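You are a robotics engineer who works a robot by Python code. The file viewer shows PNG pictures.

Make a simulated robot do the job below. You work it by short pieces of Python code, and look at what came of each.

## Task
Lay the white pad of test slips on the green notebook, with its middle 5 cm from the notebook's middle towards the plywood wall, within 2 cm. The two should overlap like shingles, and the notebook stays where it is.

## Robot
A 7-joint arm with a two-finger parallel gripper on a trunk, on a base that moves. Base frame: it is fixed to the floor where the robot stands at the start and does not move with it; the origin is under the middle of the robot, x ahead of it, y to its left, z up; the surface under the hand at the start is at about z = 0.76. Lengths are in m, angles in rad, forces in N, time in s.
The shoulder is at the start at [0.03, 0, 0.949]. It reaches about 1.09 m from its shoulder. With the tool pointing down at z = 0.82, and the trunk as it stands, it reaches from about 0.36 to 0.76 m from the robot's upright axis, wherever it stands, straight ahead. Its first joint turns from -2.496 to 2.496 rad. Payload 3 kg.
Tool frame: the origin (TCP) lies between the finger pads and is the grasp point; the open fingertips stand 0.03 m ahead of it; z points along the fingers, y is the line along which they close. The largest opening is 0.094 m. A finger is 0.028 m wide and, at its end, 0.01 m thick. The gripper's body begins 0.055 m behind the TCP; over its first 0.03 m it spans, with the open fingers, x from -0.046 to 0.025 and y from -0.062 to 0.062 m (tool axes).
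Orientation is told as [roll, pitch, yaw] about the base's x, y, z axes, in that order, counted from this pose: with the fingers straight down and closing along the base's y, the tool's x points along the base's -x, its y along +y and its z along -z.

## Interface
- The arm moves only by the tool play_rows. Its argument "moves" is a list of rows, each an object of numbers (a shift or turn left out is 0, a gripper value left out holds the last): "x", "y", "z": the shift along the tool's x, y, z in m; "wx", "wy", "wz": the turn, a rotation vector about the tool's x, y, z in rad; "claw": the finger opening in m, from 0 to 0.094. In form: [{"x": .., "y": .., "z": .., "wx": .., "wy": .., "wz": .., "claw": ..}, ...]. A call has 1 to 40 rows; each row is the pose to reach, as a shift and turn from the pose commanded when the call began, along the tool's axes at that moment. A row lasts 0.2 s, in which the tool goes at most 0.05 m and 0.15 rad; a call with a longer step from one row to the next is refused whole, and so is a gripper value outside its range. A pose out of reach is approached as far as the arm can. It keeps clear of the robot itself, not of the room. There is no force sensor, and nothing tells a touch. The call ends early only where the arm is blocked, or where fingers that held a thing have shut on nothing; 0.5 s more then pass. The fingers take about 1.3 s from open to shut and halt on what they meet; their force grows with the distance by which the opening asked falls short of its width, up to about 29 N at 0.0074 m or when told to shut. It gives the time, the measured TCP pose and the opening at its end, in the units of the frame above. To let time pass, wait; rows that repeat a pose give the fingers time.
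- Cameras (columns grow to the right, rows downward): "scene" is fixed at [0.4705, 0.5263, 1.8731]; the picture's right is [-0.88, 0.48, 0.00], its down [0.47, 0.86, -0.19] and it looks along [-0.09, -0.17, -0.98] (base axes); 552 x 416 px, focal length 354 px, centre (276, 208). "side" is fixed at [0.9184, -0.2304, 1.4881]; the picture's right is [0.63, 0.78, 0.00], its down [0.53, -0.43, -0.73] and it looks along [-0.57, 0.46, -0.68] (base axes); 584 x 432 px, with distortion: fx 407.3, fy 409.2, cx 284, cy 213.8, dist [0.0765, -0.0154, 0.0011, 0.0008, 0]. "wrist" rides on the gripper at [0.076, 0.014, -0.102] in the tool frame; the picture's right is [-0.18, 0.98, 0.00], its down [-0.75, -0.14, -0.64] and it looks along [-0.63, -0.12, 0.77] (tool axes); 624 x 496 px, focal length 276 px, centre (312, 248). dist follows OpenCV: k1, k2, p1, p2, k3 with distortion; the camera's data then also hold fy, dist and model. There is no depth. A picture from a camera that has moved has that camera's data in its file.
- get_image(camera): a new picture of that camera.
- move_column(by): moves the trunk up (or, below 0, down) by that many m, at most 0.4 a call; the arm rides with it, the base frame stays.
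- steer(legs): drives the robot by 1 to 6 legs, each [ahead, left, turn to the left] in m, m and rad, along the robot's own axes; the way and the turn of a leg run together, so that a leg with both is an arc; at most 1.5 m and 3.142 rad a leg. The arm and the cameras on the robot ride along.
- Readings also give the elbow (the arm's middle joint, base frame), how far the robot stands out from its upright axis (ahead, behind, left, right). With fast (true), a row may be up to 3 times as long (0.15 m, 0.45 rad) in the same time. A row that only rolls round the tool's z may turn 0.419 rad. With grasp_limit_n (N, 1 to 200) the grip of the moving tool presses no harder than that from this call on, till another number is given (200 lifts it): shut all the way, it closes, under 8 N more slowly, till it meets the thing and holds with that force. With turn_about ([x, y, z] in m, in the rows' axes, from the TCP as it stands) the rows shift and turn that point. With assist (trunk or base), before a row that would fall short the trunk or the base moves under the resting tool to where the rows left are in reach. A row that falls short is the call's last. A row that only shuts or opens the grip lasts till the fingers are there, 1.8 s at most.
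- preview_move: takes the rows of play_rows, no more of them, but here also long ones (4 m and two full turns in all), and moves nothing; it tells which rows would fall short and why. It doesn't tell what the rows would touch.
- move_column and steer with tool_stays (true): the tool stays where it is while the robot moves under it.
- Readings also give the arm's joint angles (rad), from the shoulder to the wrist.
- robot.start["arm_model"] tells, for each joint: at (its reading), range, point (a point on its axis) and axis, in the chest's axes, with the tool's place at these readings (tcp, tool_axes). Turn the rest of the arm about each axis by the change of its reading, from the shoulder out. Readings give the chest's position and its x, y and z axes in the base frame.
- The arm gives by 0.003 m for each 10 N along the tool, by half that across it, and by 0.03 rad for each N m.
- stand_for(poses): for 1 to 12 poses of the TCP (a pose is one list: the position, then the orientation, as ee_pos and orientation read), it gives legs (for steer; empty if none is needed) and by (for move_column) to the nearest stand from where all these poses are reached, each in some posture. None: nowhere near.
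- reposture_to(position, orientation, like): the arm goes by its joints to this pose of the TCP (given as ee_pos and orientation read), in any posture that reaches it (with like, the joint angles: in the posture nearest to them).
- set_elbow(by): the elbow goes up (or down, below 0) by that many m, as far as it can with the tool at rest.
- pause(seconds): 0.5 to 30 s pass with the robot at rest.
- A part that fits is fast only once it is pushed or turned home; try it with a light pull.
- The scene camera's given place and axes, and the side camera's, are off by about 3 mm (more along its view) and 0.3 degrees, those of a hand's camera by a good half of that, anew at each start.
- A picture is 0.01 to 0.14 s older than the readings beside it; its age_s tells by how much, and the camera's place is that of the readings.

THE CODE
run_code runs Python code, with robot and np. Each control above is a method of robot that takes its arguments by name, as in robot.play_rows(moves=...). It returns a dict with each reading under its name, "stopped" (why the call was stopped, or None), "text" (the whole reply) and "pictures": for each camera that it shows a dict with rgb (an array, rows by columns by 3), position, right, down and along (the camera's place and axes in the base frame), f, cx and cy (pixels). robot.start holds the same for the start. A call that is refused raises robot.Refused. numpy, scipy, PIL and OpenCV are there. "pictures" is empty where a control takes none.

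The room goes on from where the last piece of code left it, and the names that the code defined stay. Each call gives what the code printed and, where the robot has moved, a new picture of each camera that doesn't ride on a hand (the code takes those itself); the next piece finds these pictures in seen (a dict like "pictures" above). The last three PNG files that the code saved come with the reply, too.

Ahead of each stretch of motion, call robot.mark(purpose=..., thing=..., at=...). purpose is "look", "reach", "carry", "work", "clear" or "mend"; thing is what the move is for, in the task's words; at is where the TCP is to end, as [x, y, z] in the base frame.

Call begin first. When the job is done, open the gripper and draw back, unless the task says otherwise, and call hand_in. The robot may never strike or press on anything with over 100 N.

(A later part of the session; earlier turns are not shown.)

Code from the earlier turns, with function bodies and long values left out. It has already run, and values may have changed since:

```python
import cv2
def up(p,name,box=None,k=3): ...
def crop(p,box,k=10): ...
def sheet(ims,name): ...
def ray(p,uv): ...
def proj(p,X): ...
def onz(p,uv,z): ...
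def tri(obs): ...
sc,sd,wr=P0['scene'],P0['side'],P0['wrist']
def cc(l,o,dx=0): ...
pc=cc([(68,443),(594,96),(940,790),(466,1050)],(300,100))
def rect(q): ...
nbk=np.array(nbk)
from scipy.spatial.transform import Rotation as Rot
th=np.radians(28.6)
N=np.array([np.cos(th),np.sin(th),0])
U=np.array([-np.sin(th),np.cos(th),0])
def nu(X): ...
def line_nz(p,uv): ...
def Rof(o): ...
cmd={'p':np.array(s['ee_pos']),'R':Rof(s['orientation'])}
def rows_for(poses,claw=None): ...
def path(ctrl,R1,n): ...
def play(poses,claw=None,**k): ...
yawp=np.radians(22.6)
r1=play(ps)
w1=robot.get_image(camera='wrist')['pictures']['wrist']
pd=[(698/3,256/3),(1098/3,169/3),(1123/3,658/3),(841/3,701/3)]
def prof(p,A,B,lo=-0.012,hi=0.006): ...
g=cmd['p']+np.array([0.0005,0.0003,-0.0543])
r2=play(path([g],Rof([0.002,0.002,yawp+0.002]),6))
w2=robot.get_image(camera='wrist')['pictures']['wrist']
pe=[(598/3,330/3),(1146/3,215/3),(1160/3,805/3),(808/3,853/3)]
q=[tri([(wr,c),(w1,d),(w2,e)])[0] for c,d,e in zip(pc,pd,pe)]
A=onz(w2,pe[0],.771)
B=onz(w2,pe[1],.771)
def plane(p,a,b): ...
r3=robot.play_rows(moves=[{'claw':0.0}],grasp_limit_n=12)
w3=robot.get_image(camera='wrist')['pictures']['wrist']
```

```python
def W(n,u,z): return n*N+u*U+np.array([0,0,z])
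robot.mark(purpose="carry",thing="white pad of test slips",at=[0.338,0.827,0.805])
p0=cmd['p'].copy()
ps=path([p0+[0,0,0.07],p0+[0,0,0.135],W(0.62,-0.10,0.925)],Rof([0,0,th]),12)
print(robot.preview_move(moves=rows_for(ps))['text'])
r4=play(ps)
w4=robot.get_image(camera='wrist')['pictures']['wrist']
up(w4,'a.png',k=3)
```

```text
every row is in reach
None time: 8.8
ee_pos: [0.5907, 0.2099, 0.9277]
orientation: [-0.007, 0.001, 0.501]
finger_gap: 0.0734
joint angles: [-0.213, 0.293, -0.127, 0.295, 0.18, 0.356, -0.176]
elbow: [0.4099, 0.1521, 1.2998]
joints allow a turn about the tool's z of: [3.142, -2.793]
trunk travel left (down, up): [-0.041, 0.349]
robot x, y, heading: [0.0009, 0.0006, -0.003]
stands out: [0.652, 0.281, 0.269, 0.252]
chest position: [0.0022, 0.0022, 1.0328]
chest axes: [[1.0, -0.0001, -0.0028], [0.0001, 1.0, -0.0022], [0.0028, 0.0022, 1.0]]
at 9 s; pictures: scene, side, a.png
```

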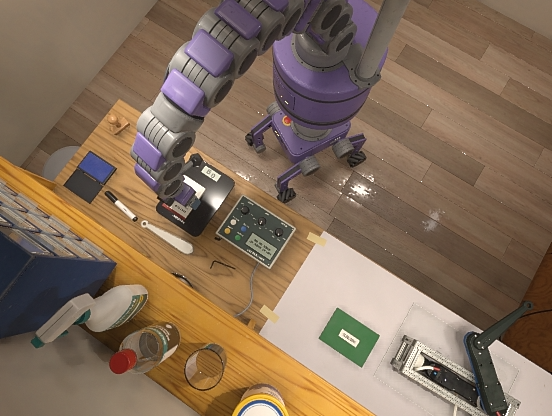

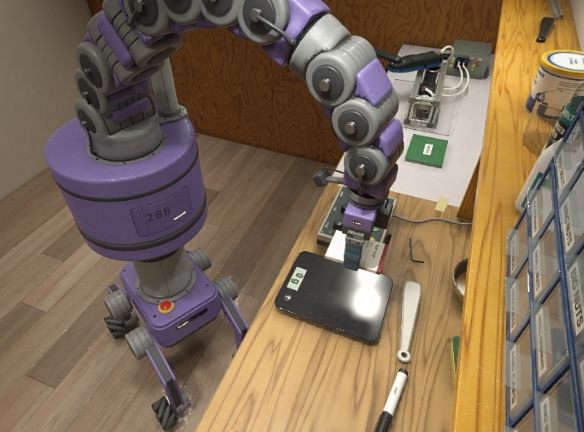

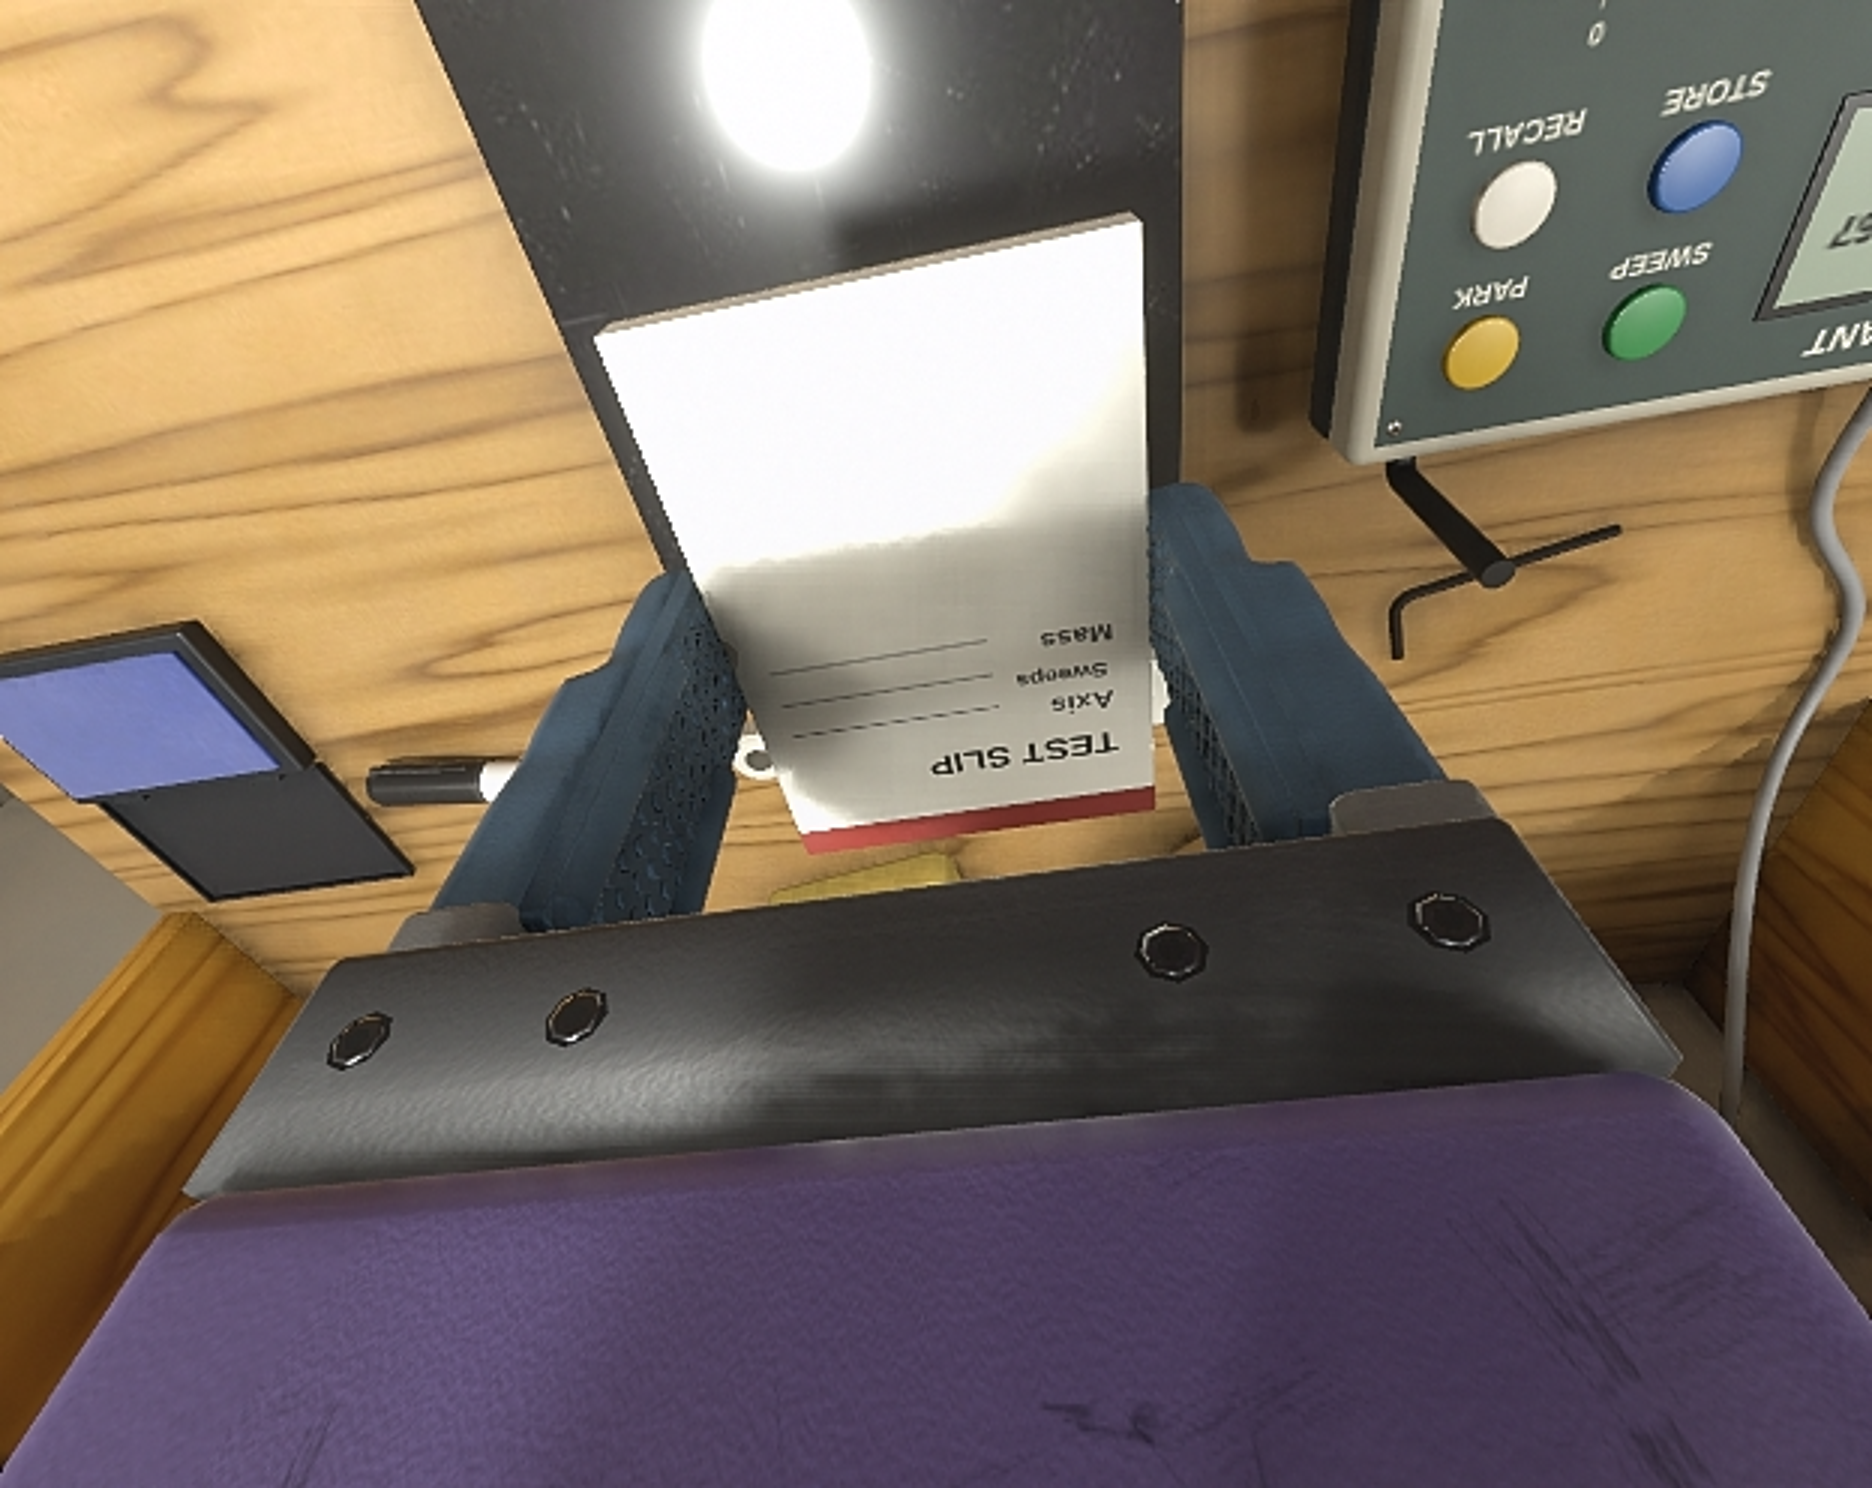

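```python
for nm,obs in [('antenna',[(sd,(1168/3,706/3)),(w4,(1497/3,572/3)),(sc,(648/3,716/3))]),('box corner',[(sd,(1140/3,755/3)),(w4,(1370/3,455/3)),(sc,(649/3,698/3))]),('knob',[(sd,(1017/3,668/3)),(sc,(735/3,628/3))]),('knob3',[(sd,(1059/3,577/3)),(sc,(837/3,695/3))])]:
    X,e=tri(obs);print(nm,nu(X),e)
print(nu(r4['ee_pos']))
```

```text
antenna [0.6668 0.0322 0.8398] [0.0028 0.0049 0.0027]
box corner [0.6528 0.0156 0.7971] [0.0051 0.0064 0.0042]
knob [0.5481 0.048  0.817 ] [0.0015 0.0015]
knob3 [0.5485 0.1714 0.8147] [0.0011 0.0011]
[ 0.6191 -0.0985  0.9277]
at 9 s; pictures: none, as the robot has not moved
```

```python
a=th+np.pi/2+0.003
r5=robot.steer(legs=[[0.53*np.cos(a),0.53*np.sin(a),0.0]])
print(r5['stopped'],r5['text']);print(nu(r5['ee_pos']))
w5=robot.get_image(camera='wrist')['pictures']['wrist']
up(w5,'a.png',k=3)
```

```text
stopped in leg 1: the held thing left the tool; the commanded pose is now the measured one time: 12.3
ee_pos: [0.3881, 0.5641, 0.9258]
orientation: [-0.008, 0.004, 0.503]
finger_gap: 0.0413
joint angles: [-0.213, 0.295, -0.131, 0.291, 0.176, 0.36, -0.168]
elbow: [0.2129, 0.5071, 1.2954]
trunk travel left (down, up): [-0.041, 0.349]
robot x, y, heading: [-0.2015, 0.3533, 0.001]
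stands out: [0.653, 0.29, 0.272, 0.264]
chest position: [-0.1985, 0.3548, 1.0341]
chest axes: [[1.0, 0.0012, -0.0025], [-0.0012, 1.0, -0.0019], [0.0025, 0.0019, 1.0]]
stopped in leg 1: the held thing left the tool; the commanded pose is now the measured one
[0.6108 0.3095 0.9258]
at 13 s; pictures: scene, side, a.png
```

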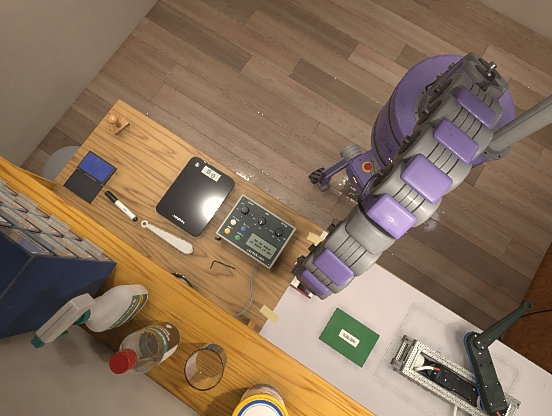

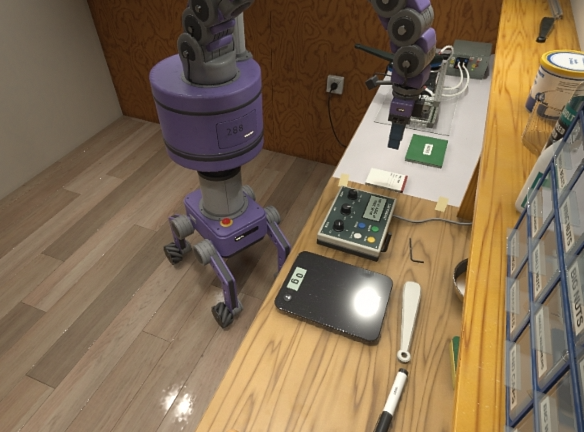

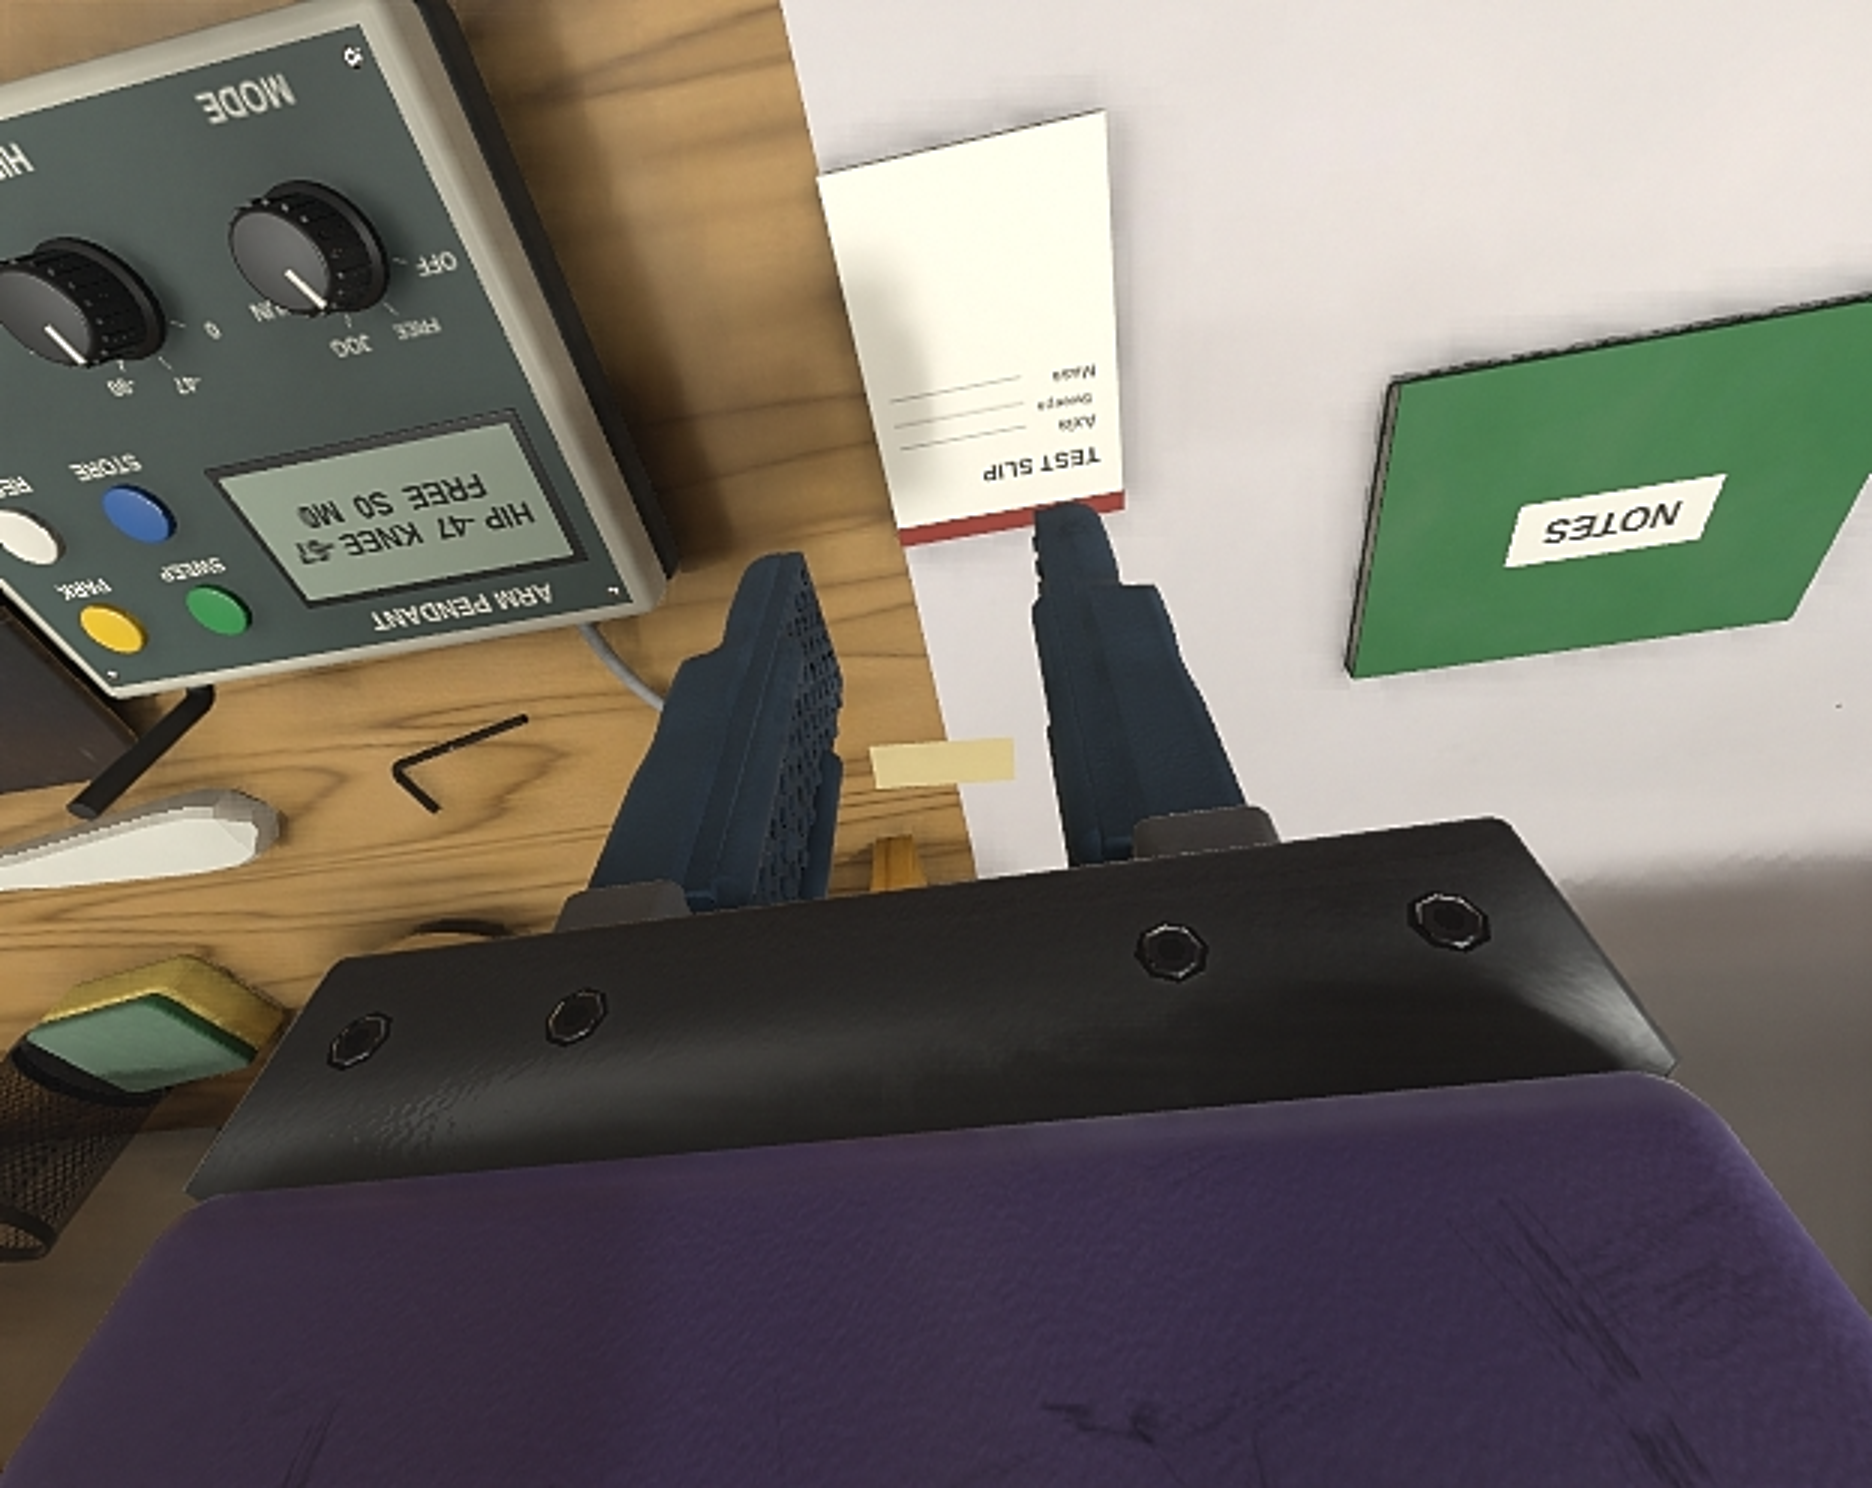

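```python
S5=dict(seen)
pf=[(816/3,178/3),(1106/3,110/3),(1125/3,509/3),(902/3,547/3)]
for z in(0.764,0.766,0.768,0.77,0.772):
    q=[onz(w5,u,z) for u in pf];rect(q)
print(nu(np.mean(q,0)))
sheet([crop(w4,(205,175,265,255),10),crop(w2,(188,178,248,258),10),crop(w4,(365,150,425,230),10)],'a.png')
sheet([crop(S5['side'],(310,120,460,265),6),crop(sd,(310,120,460,265),6)],'b.png')
sheet([crop(S5['scene'],(200,185,390,375),5),crop(sc,(200,185,390,375),5)],'c.png')
```

```text
centre [0.3773 0.5749 0.764 ] [(np.float64(0.0767), np.float64(118.9)), (np.float64(0.1088), np.float64(28.8)), (np.float64(0.0769), np.float64(-61.3)), (np.float64(0.1085), np.float64(-151.2))]
centre [0.3768 0.5747 0.766 ] [(np.float64(0.0762), np.float64(118.9)), (np.float64(0.108), np.float64(28.8)), (np.float64(0.0763), np.float64(-61.3)), (np.float64(0.1077), np.float64(-151.2))]
centre [0.3763 0.5744 0.768 ] [(np.float64(0.0756), np.float64(118.9)), (np.float64(0.1071), np.float64(28.8)), (np.float64(0.0757), np.float64(-61.3)), (np.float64(0.1069), np.float64(-151.2))]
centre [0.3759 0.5742 0.77  ] [(np.float64(0.075), np.float64(118.9)), (np.float64(0.1063), np.float64(28.8)), (np.float64(0.0751), np.float64(-61.3)), (np.float64(0.1061), np.float64(-151.2))]
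centre [0.3754 0.5739 0.772 ] [(np.float64(0.0744), np.float64(118.9)), (np.float64(0.1055), np.float64(28.8)), (np.float64(0.0746), np.float64(-61.3)), (np.float64(0.1053), np.float64(-151.2))]
[0.6043 0.3242 0.772 ]
at 13 s; pictures: a.png, b.png, c.png
```

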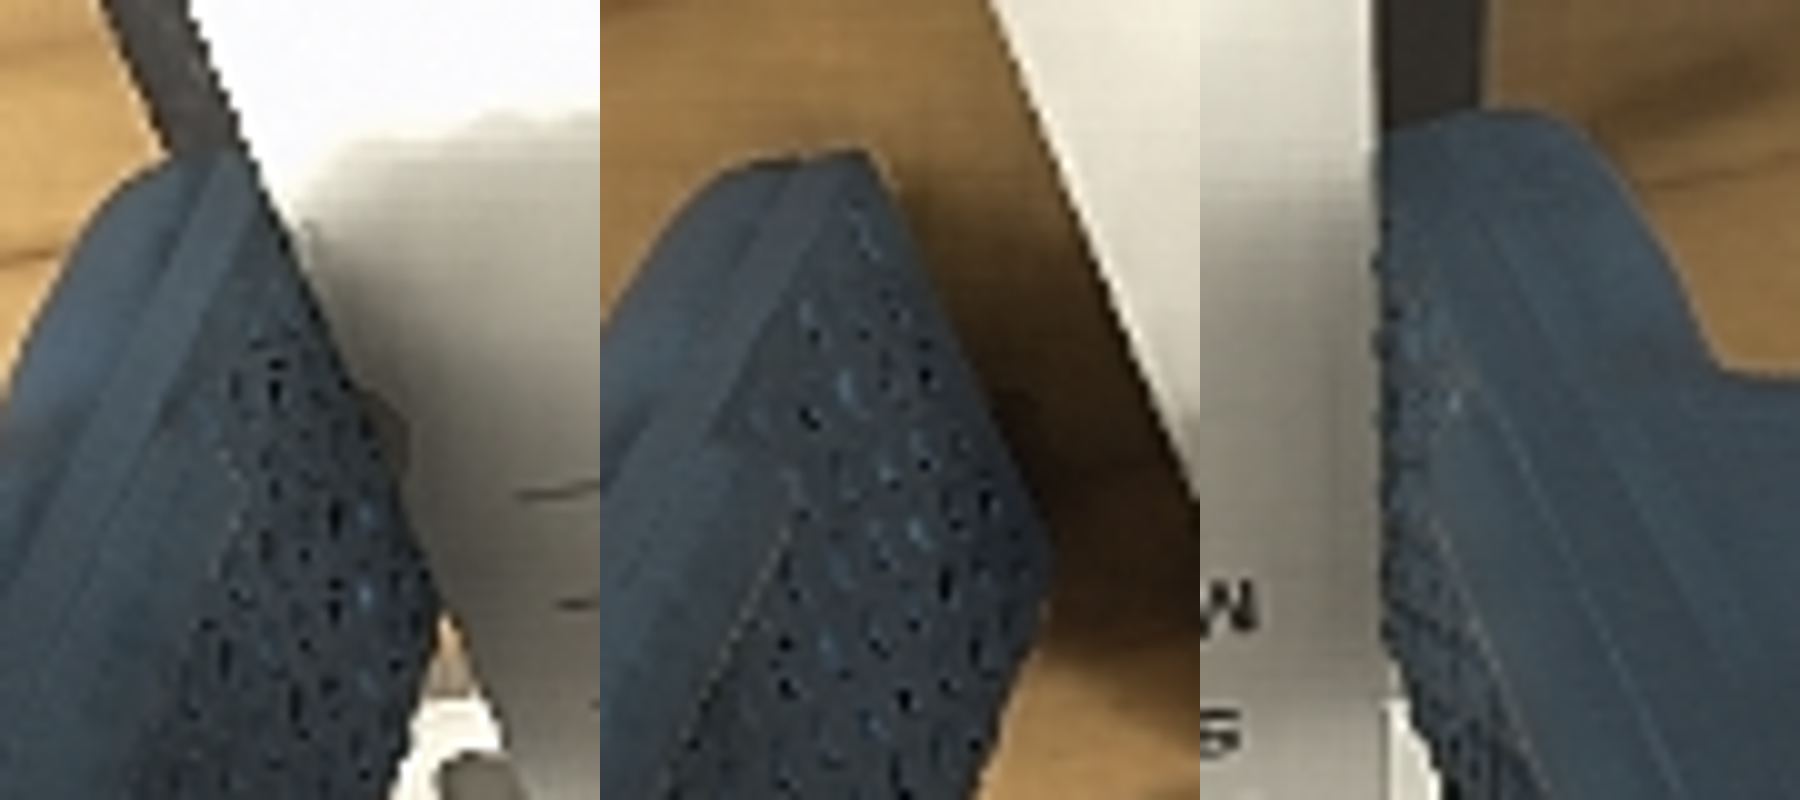

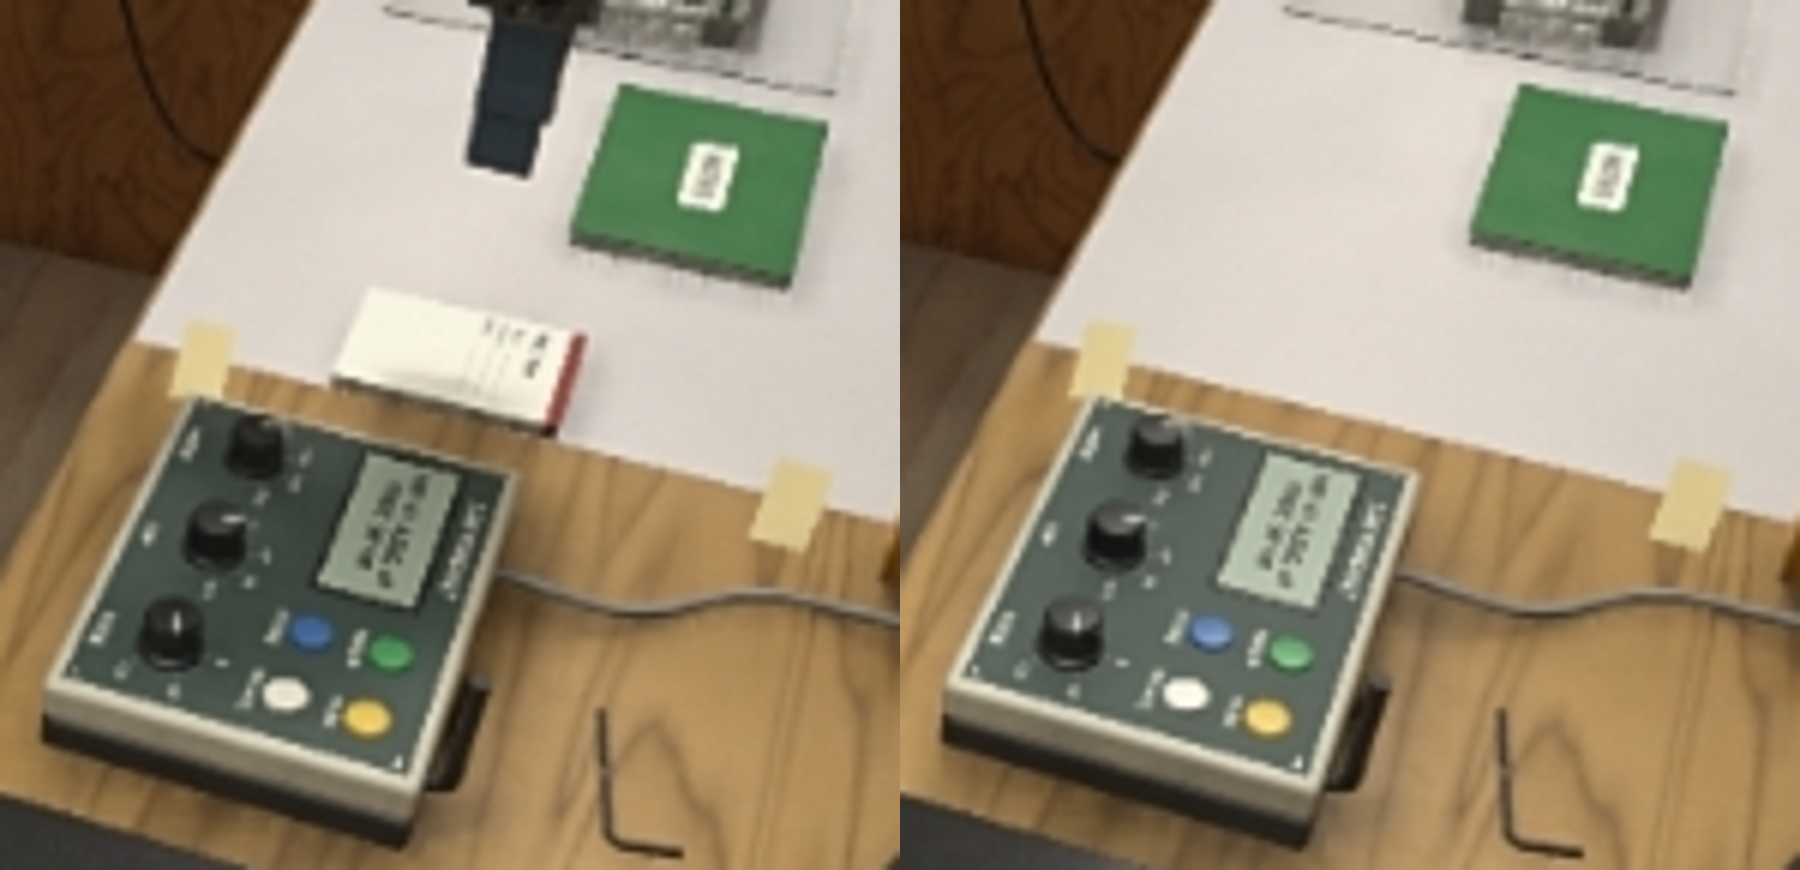

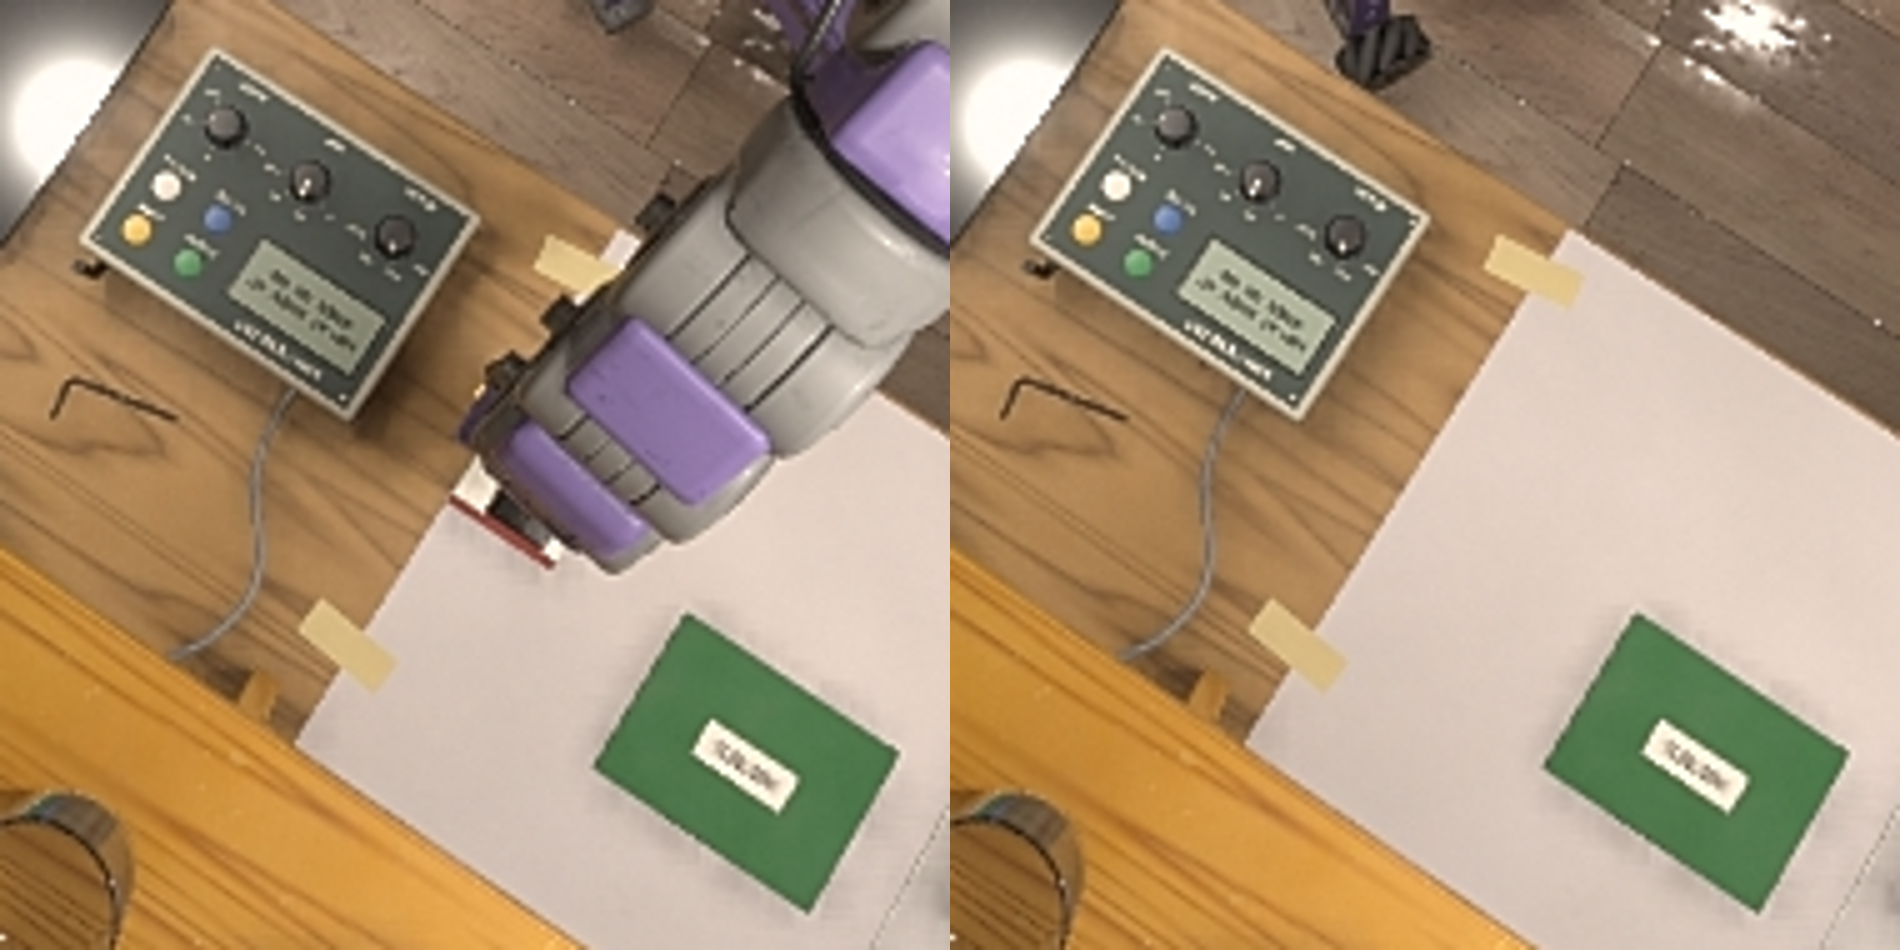

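```python
cmd['p']=np.array(r5['ee_pos']);cmd['R']=Rof([-0.007,0.002,0.503])
g=W(0.609,0.3238,0.7897)
robot.mark(purpose="mend",thing="white pad of test slips",at=[float(v) for v in g])
ps=path([g+[0,0,0.085],g+[0,0,0.03],g],Rof([0,0,0.502]),12)
r6=play(ps,claw=0.094);print(nu(r6['ee_pos']))
w6=robot.get_image(camera='wrist')['pictures']['wrist']
up(w6,'a.png',k=3)
```

```text
None time: 15.9
ee_pos: [0.378, 0.5776, 0.79]
orientation: [-0.002, 0.007, 0.501]
finger_gap: 0.0938
joint angles: [-0.222, 0.37, -0.148, 0.307, 0.18, 0.265, -0.138]
elbow: [0.2412, 0.5263, 1.2024]
joints allow a turn about the tool's z of: [3.142, -2.793]
trunk travel left (down, up): [-0.041, 0.349]
robot x, y, heading: [-0.2014, 0.3534, 0.001]
stands out: [0.643, 0.29, 0.286, 0.264]
chest position: [-0.1982, 0.3551, 1.0341]
chest axes: [[1.0, 0.0012, -0.0027], [-0.0012, 1.0, -0.0021], [0.0027, 0.0021, 1.0]]
[0.6084 0.3262 0.79  ]
at 16 s; pictures: scene, side, a.png
```

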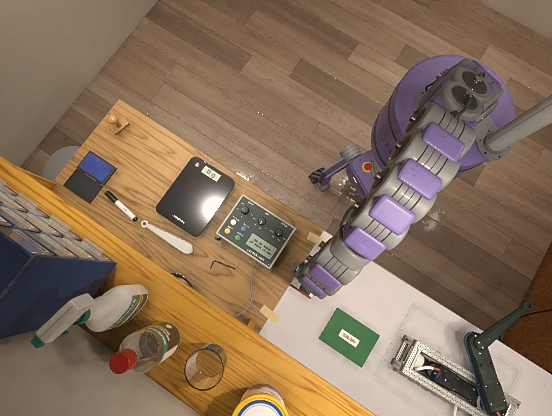

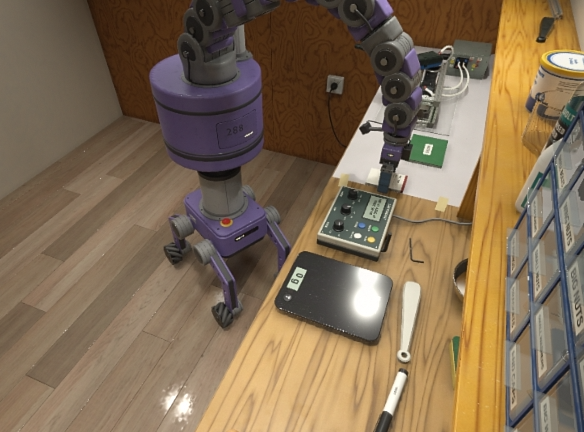

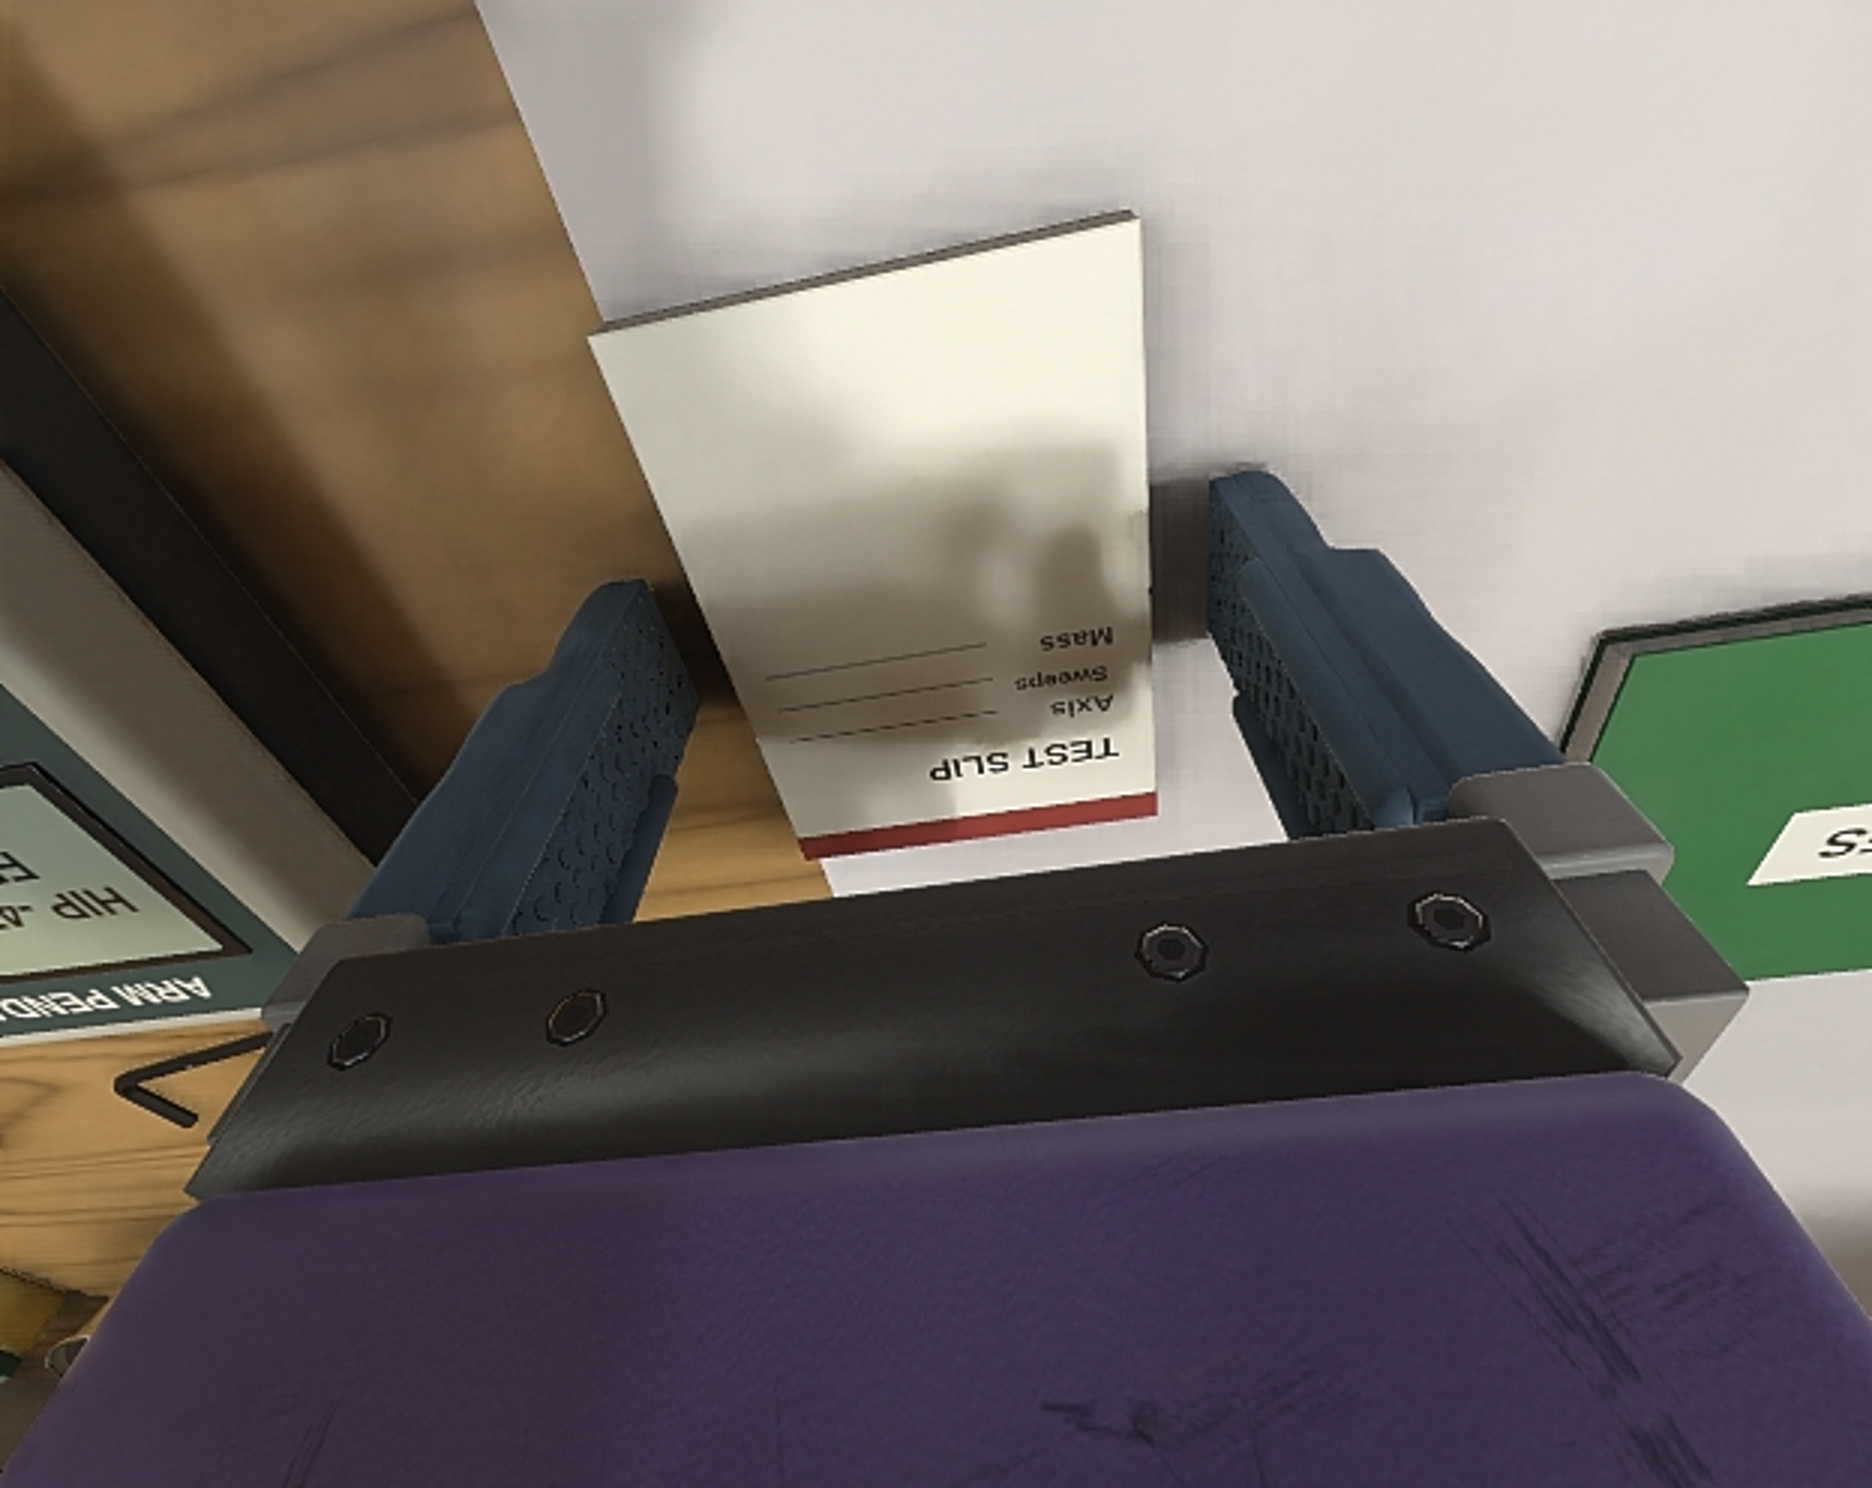

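```python
pg=[(587/3,337/3),(1140/3,218/3),(1158/3,814/3),(805/3,861/3)]
ph=[(594/3,338/3),(1141/3,221/3),(1155/3,808/3),(807/3,854/3)]
obj=np.array([[-.0525,-.037,0],[-.0525,.037,0],[.0525,.037,0],[.0525,-.037,0]])
def pnp(p,r,uv):
    K=np.array([[p['f'],0,p['cx']],[0,p['f'],p['cy']],[0,0,1]])
    ok,rv,tv=cv2.solvePnP(obj,np.array(uv),K,None)
    C=np.c_[p['right'],p['down'],p['along']]
    X=p['position']+C@tv[:,0];R=C@cv2.Rodrigues(rv)[0]
    print(nu(X),'in tool',Rof(r['orientation']).T@(X-r['ee_pos']),Rot.from_matrix(R).as_euler('xyz'))
    return X
pnp(w2,r2,pe);pnp(w3,r3,ph);pnp(w6,r6,pg);pnp(w5,r5,pf);pnp(w1,r1,pd)
print('nb corner',[nu(tri([(w5,(1400/3,384/3)),(w6,(1634/3,657/3))])[0]),nu(tri([(w5,(1505/3,568/3)),(w6,(1747/3,885/3))])[0]),nu(tri([(w5,(1521/3,505/3)),(w6,(1797/3,813/3))])[0])])
print('pad corners',[nu(tri([(w5,a),(w6,b)])[0]) for a,b in zip(pf,pg)])
for z in(0.772,0.776):print([nu(onz(w5,np.array(u)/3,z)) for u in[(1400,384),(1353,679),(1790,619)]])
T=onz(w6,(1634/3,657/3),0.776)
for t in(.008,.01,.012,.014):print(t,proj(w6,T-[0,0,t])*3)
print([nu(x) for x in nbk])
p0=cmd['p'].copy();e=W(0.693,0.563,0.825)
ps=path([p0+[0,0,0.09],e+[0,0,0.06],e],Rof([0,0,0.500]),14)
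print(robot.preview_move(moves=rows_for(ps+[(W(0.693,0.563,0.80),ps[-1][1]),(W(0.67,0.55,0.92),ps[-1][1])]))['text'])
print(np.array([nu(p) for p,_ in ps]))
```

```text
[ 0.5279 -0.2866  0.7724] in tool [ 0.0036 -0.0005  0.0204] [-0.011  -0.007   0.3913]
[ 0.5273 -0.2875  0.7725] in tool [ 0.0039 -0.0012  0.0207] [-0.0064 -0.0034  0.3932]
[0.6041 0.325  0.7733] in tool [ 0.0042 -0.0011  0.0167] [-0.0074 -0.0079  0.5014]
[0.604  0.3242 0.7734] in tool [0.0061 0.0159 0.1523] [0.0023 0.0043 0.5033]
[ 0.5275 -0.2852  0.7733] in tool [0.0036 0.0013 0.073 ] [-0.0092 -0.0053  0.3943]
nb corner [array([0.6303, 0.4413, 0.7765]), array([0.6991, 0.4864, 0.7753]), array([0.6756, 0.4851, 0.7766])]
pad corners [array([0.5521, 0.2865, 0.77  ]), array([0.551 , 0.3609, 0.7766]), array([0.656 , 0.3618, 0.7738]), array([0.6563, 0.2877, 0.7741])]
[array([0.6322, 0.4431, 0.772 ]), array([0.7403, 0.4434, 0.772 ]), array([0.7405, 0.5921, 0.772 ])]
[array([0.6307, 0.4413, 0.776 ]), array([0.7371, 0.4416, 0.776 ]), array([0.7374, 0.5879, 0.776 ])]
0.008 [1604.9423  631.925 ]
0.01 [1598.0511  625.9757]
0.012 [1591.3013  620.1485]
0.014 [1584.6886  614.4396]
[array([0.6393, 0.439 , 0.7724]), array([0.6388, 0.5887, 0.7679]), array([0.7471, 0.5889, 0.7689]), array([0.7459, 0.4385, 0.7717])]
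every row is in reach
[[0.6095 0.3251 0.8008]
 [0.6113 0.3304 0.814 ]
 [0.6152 0.3414 0.8276]
 [0.6214 0.359  0.8404]
 [0.6298 0.383  0.8512]
 [0.6399 0.4118 0.8591]
 [0.651  0.4434 0.8636]
 [0.6621 0.475  0.8645]
 [0.6722 0.5038 0.8621]
 [0.6806 0.5278 0.8568]
 [0.6868 0.5454 0.8494]
 [0.6907 0.5564 0.8409]
 [0.6925 0.5617 0.8324]
 [0.693  0.563  0.825 ]]
at 16 s; pictures: scene, side
```

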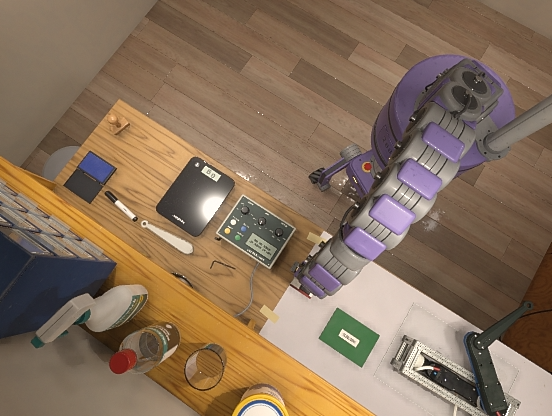

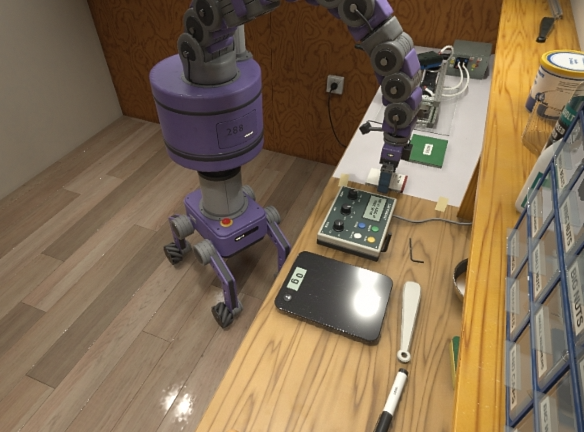

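```python
r7=robot.play_rows(moves=[{'claw':0.0}],grasp_limit_n=24)
print(r7['stopped'],r7['finger_gap'],nu(r7['ee_pos']))
w7=robot.get_image(camera='wrist')['pictures']['wrist']
up(w7,'b.png',k=3)
if 0.068<r7['finger_gap']<0.077:
    p0=cmd['p'].copy();e=W(0.689,0.5635,0.818)
    robot.mark(purpose="carry",thing="white pad of test slips",at=[float(v) for v in W(0.689,0.5635,0.8015)])
    r8=play(path([p0+[0,0,0.075],e+[0,0,0.045],e],Rof([0,0,0.501]),14));print(nu(r8['ee_pos']))
    w8=robot.get_image(camera='wrist')['pictures']['wrist']
    up(w8,'a.png',k=3)
```

```text
None 0.0731 [0.6085 0.326  0.7901]
None time: 20.3
ee_pos: [0.3351, 0.8258, 0.8181]
orientation: [-0.001, 0.007, 0.501]
finger_gap: 0.0731
joint angles: [-0.408, 0.478, -0.236, 0.087, 0.066, 0.449, 0.363]
elbow: [0.1988, 0.6651, 1.1502]
joints allow a turn about the tool's z of: [2.793, -3.316]
trunk travel left (down, up): [-0.041, 0.349]
robot x, y, heading: [-0.2014, 0.3534, 0.001]
stands out: [0.605, 0.29, 0.542, 0.264]
chest position: [-0.1984, 0.356, 1.0332]
chest axes: [[1.0, 0.0012, -0.0027], [-0.0012, 1.0, -0.0036], [0.0027, 0.0036, 1.0]]
[0.6895 0.5646 0.8181]
at 20 s; pictures: scene, side, b.png, a.png
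```

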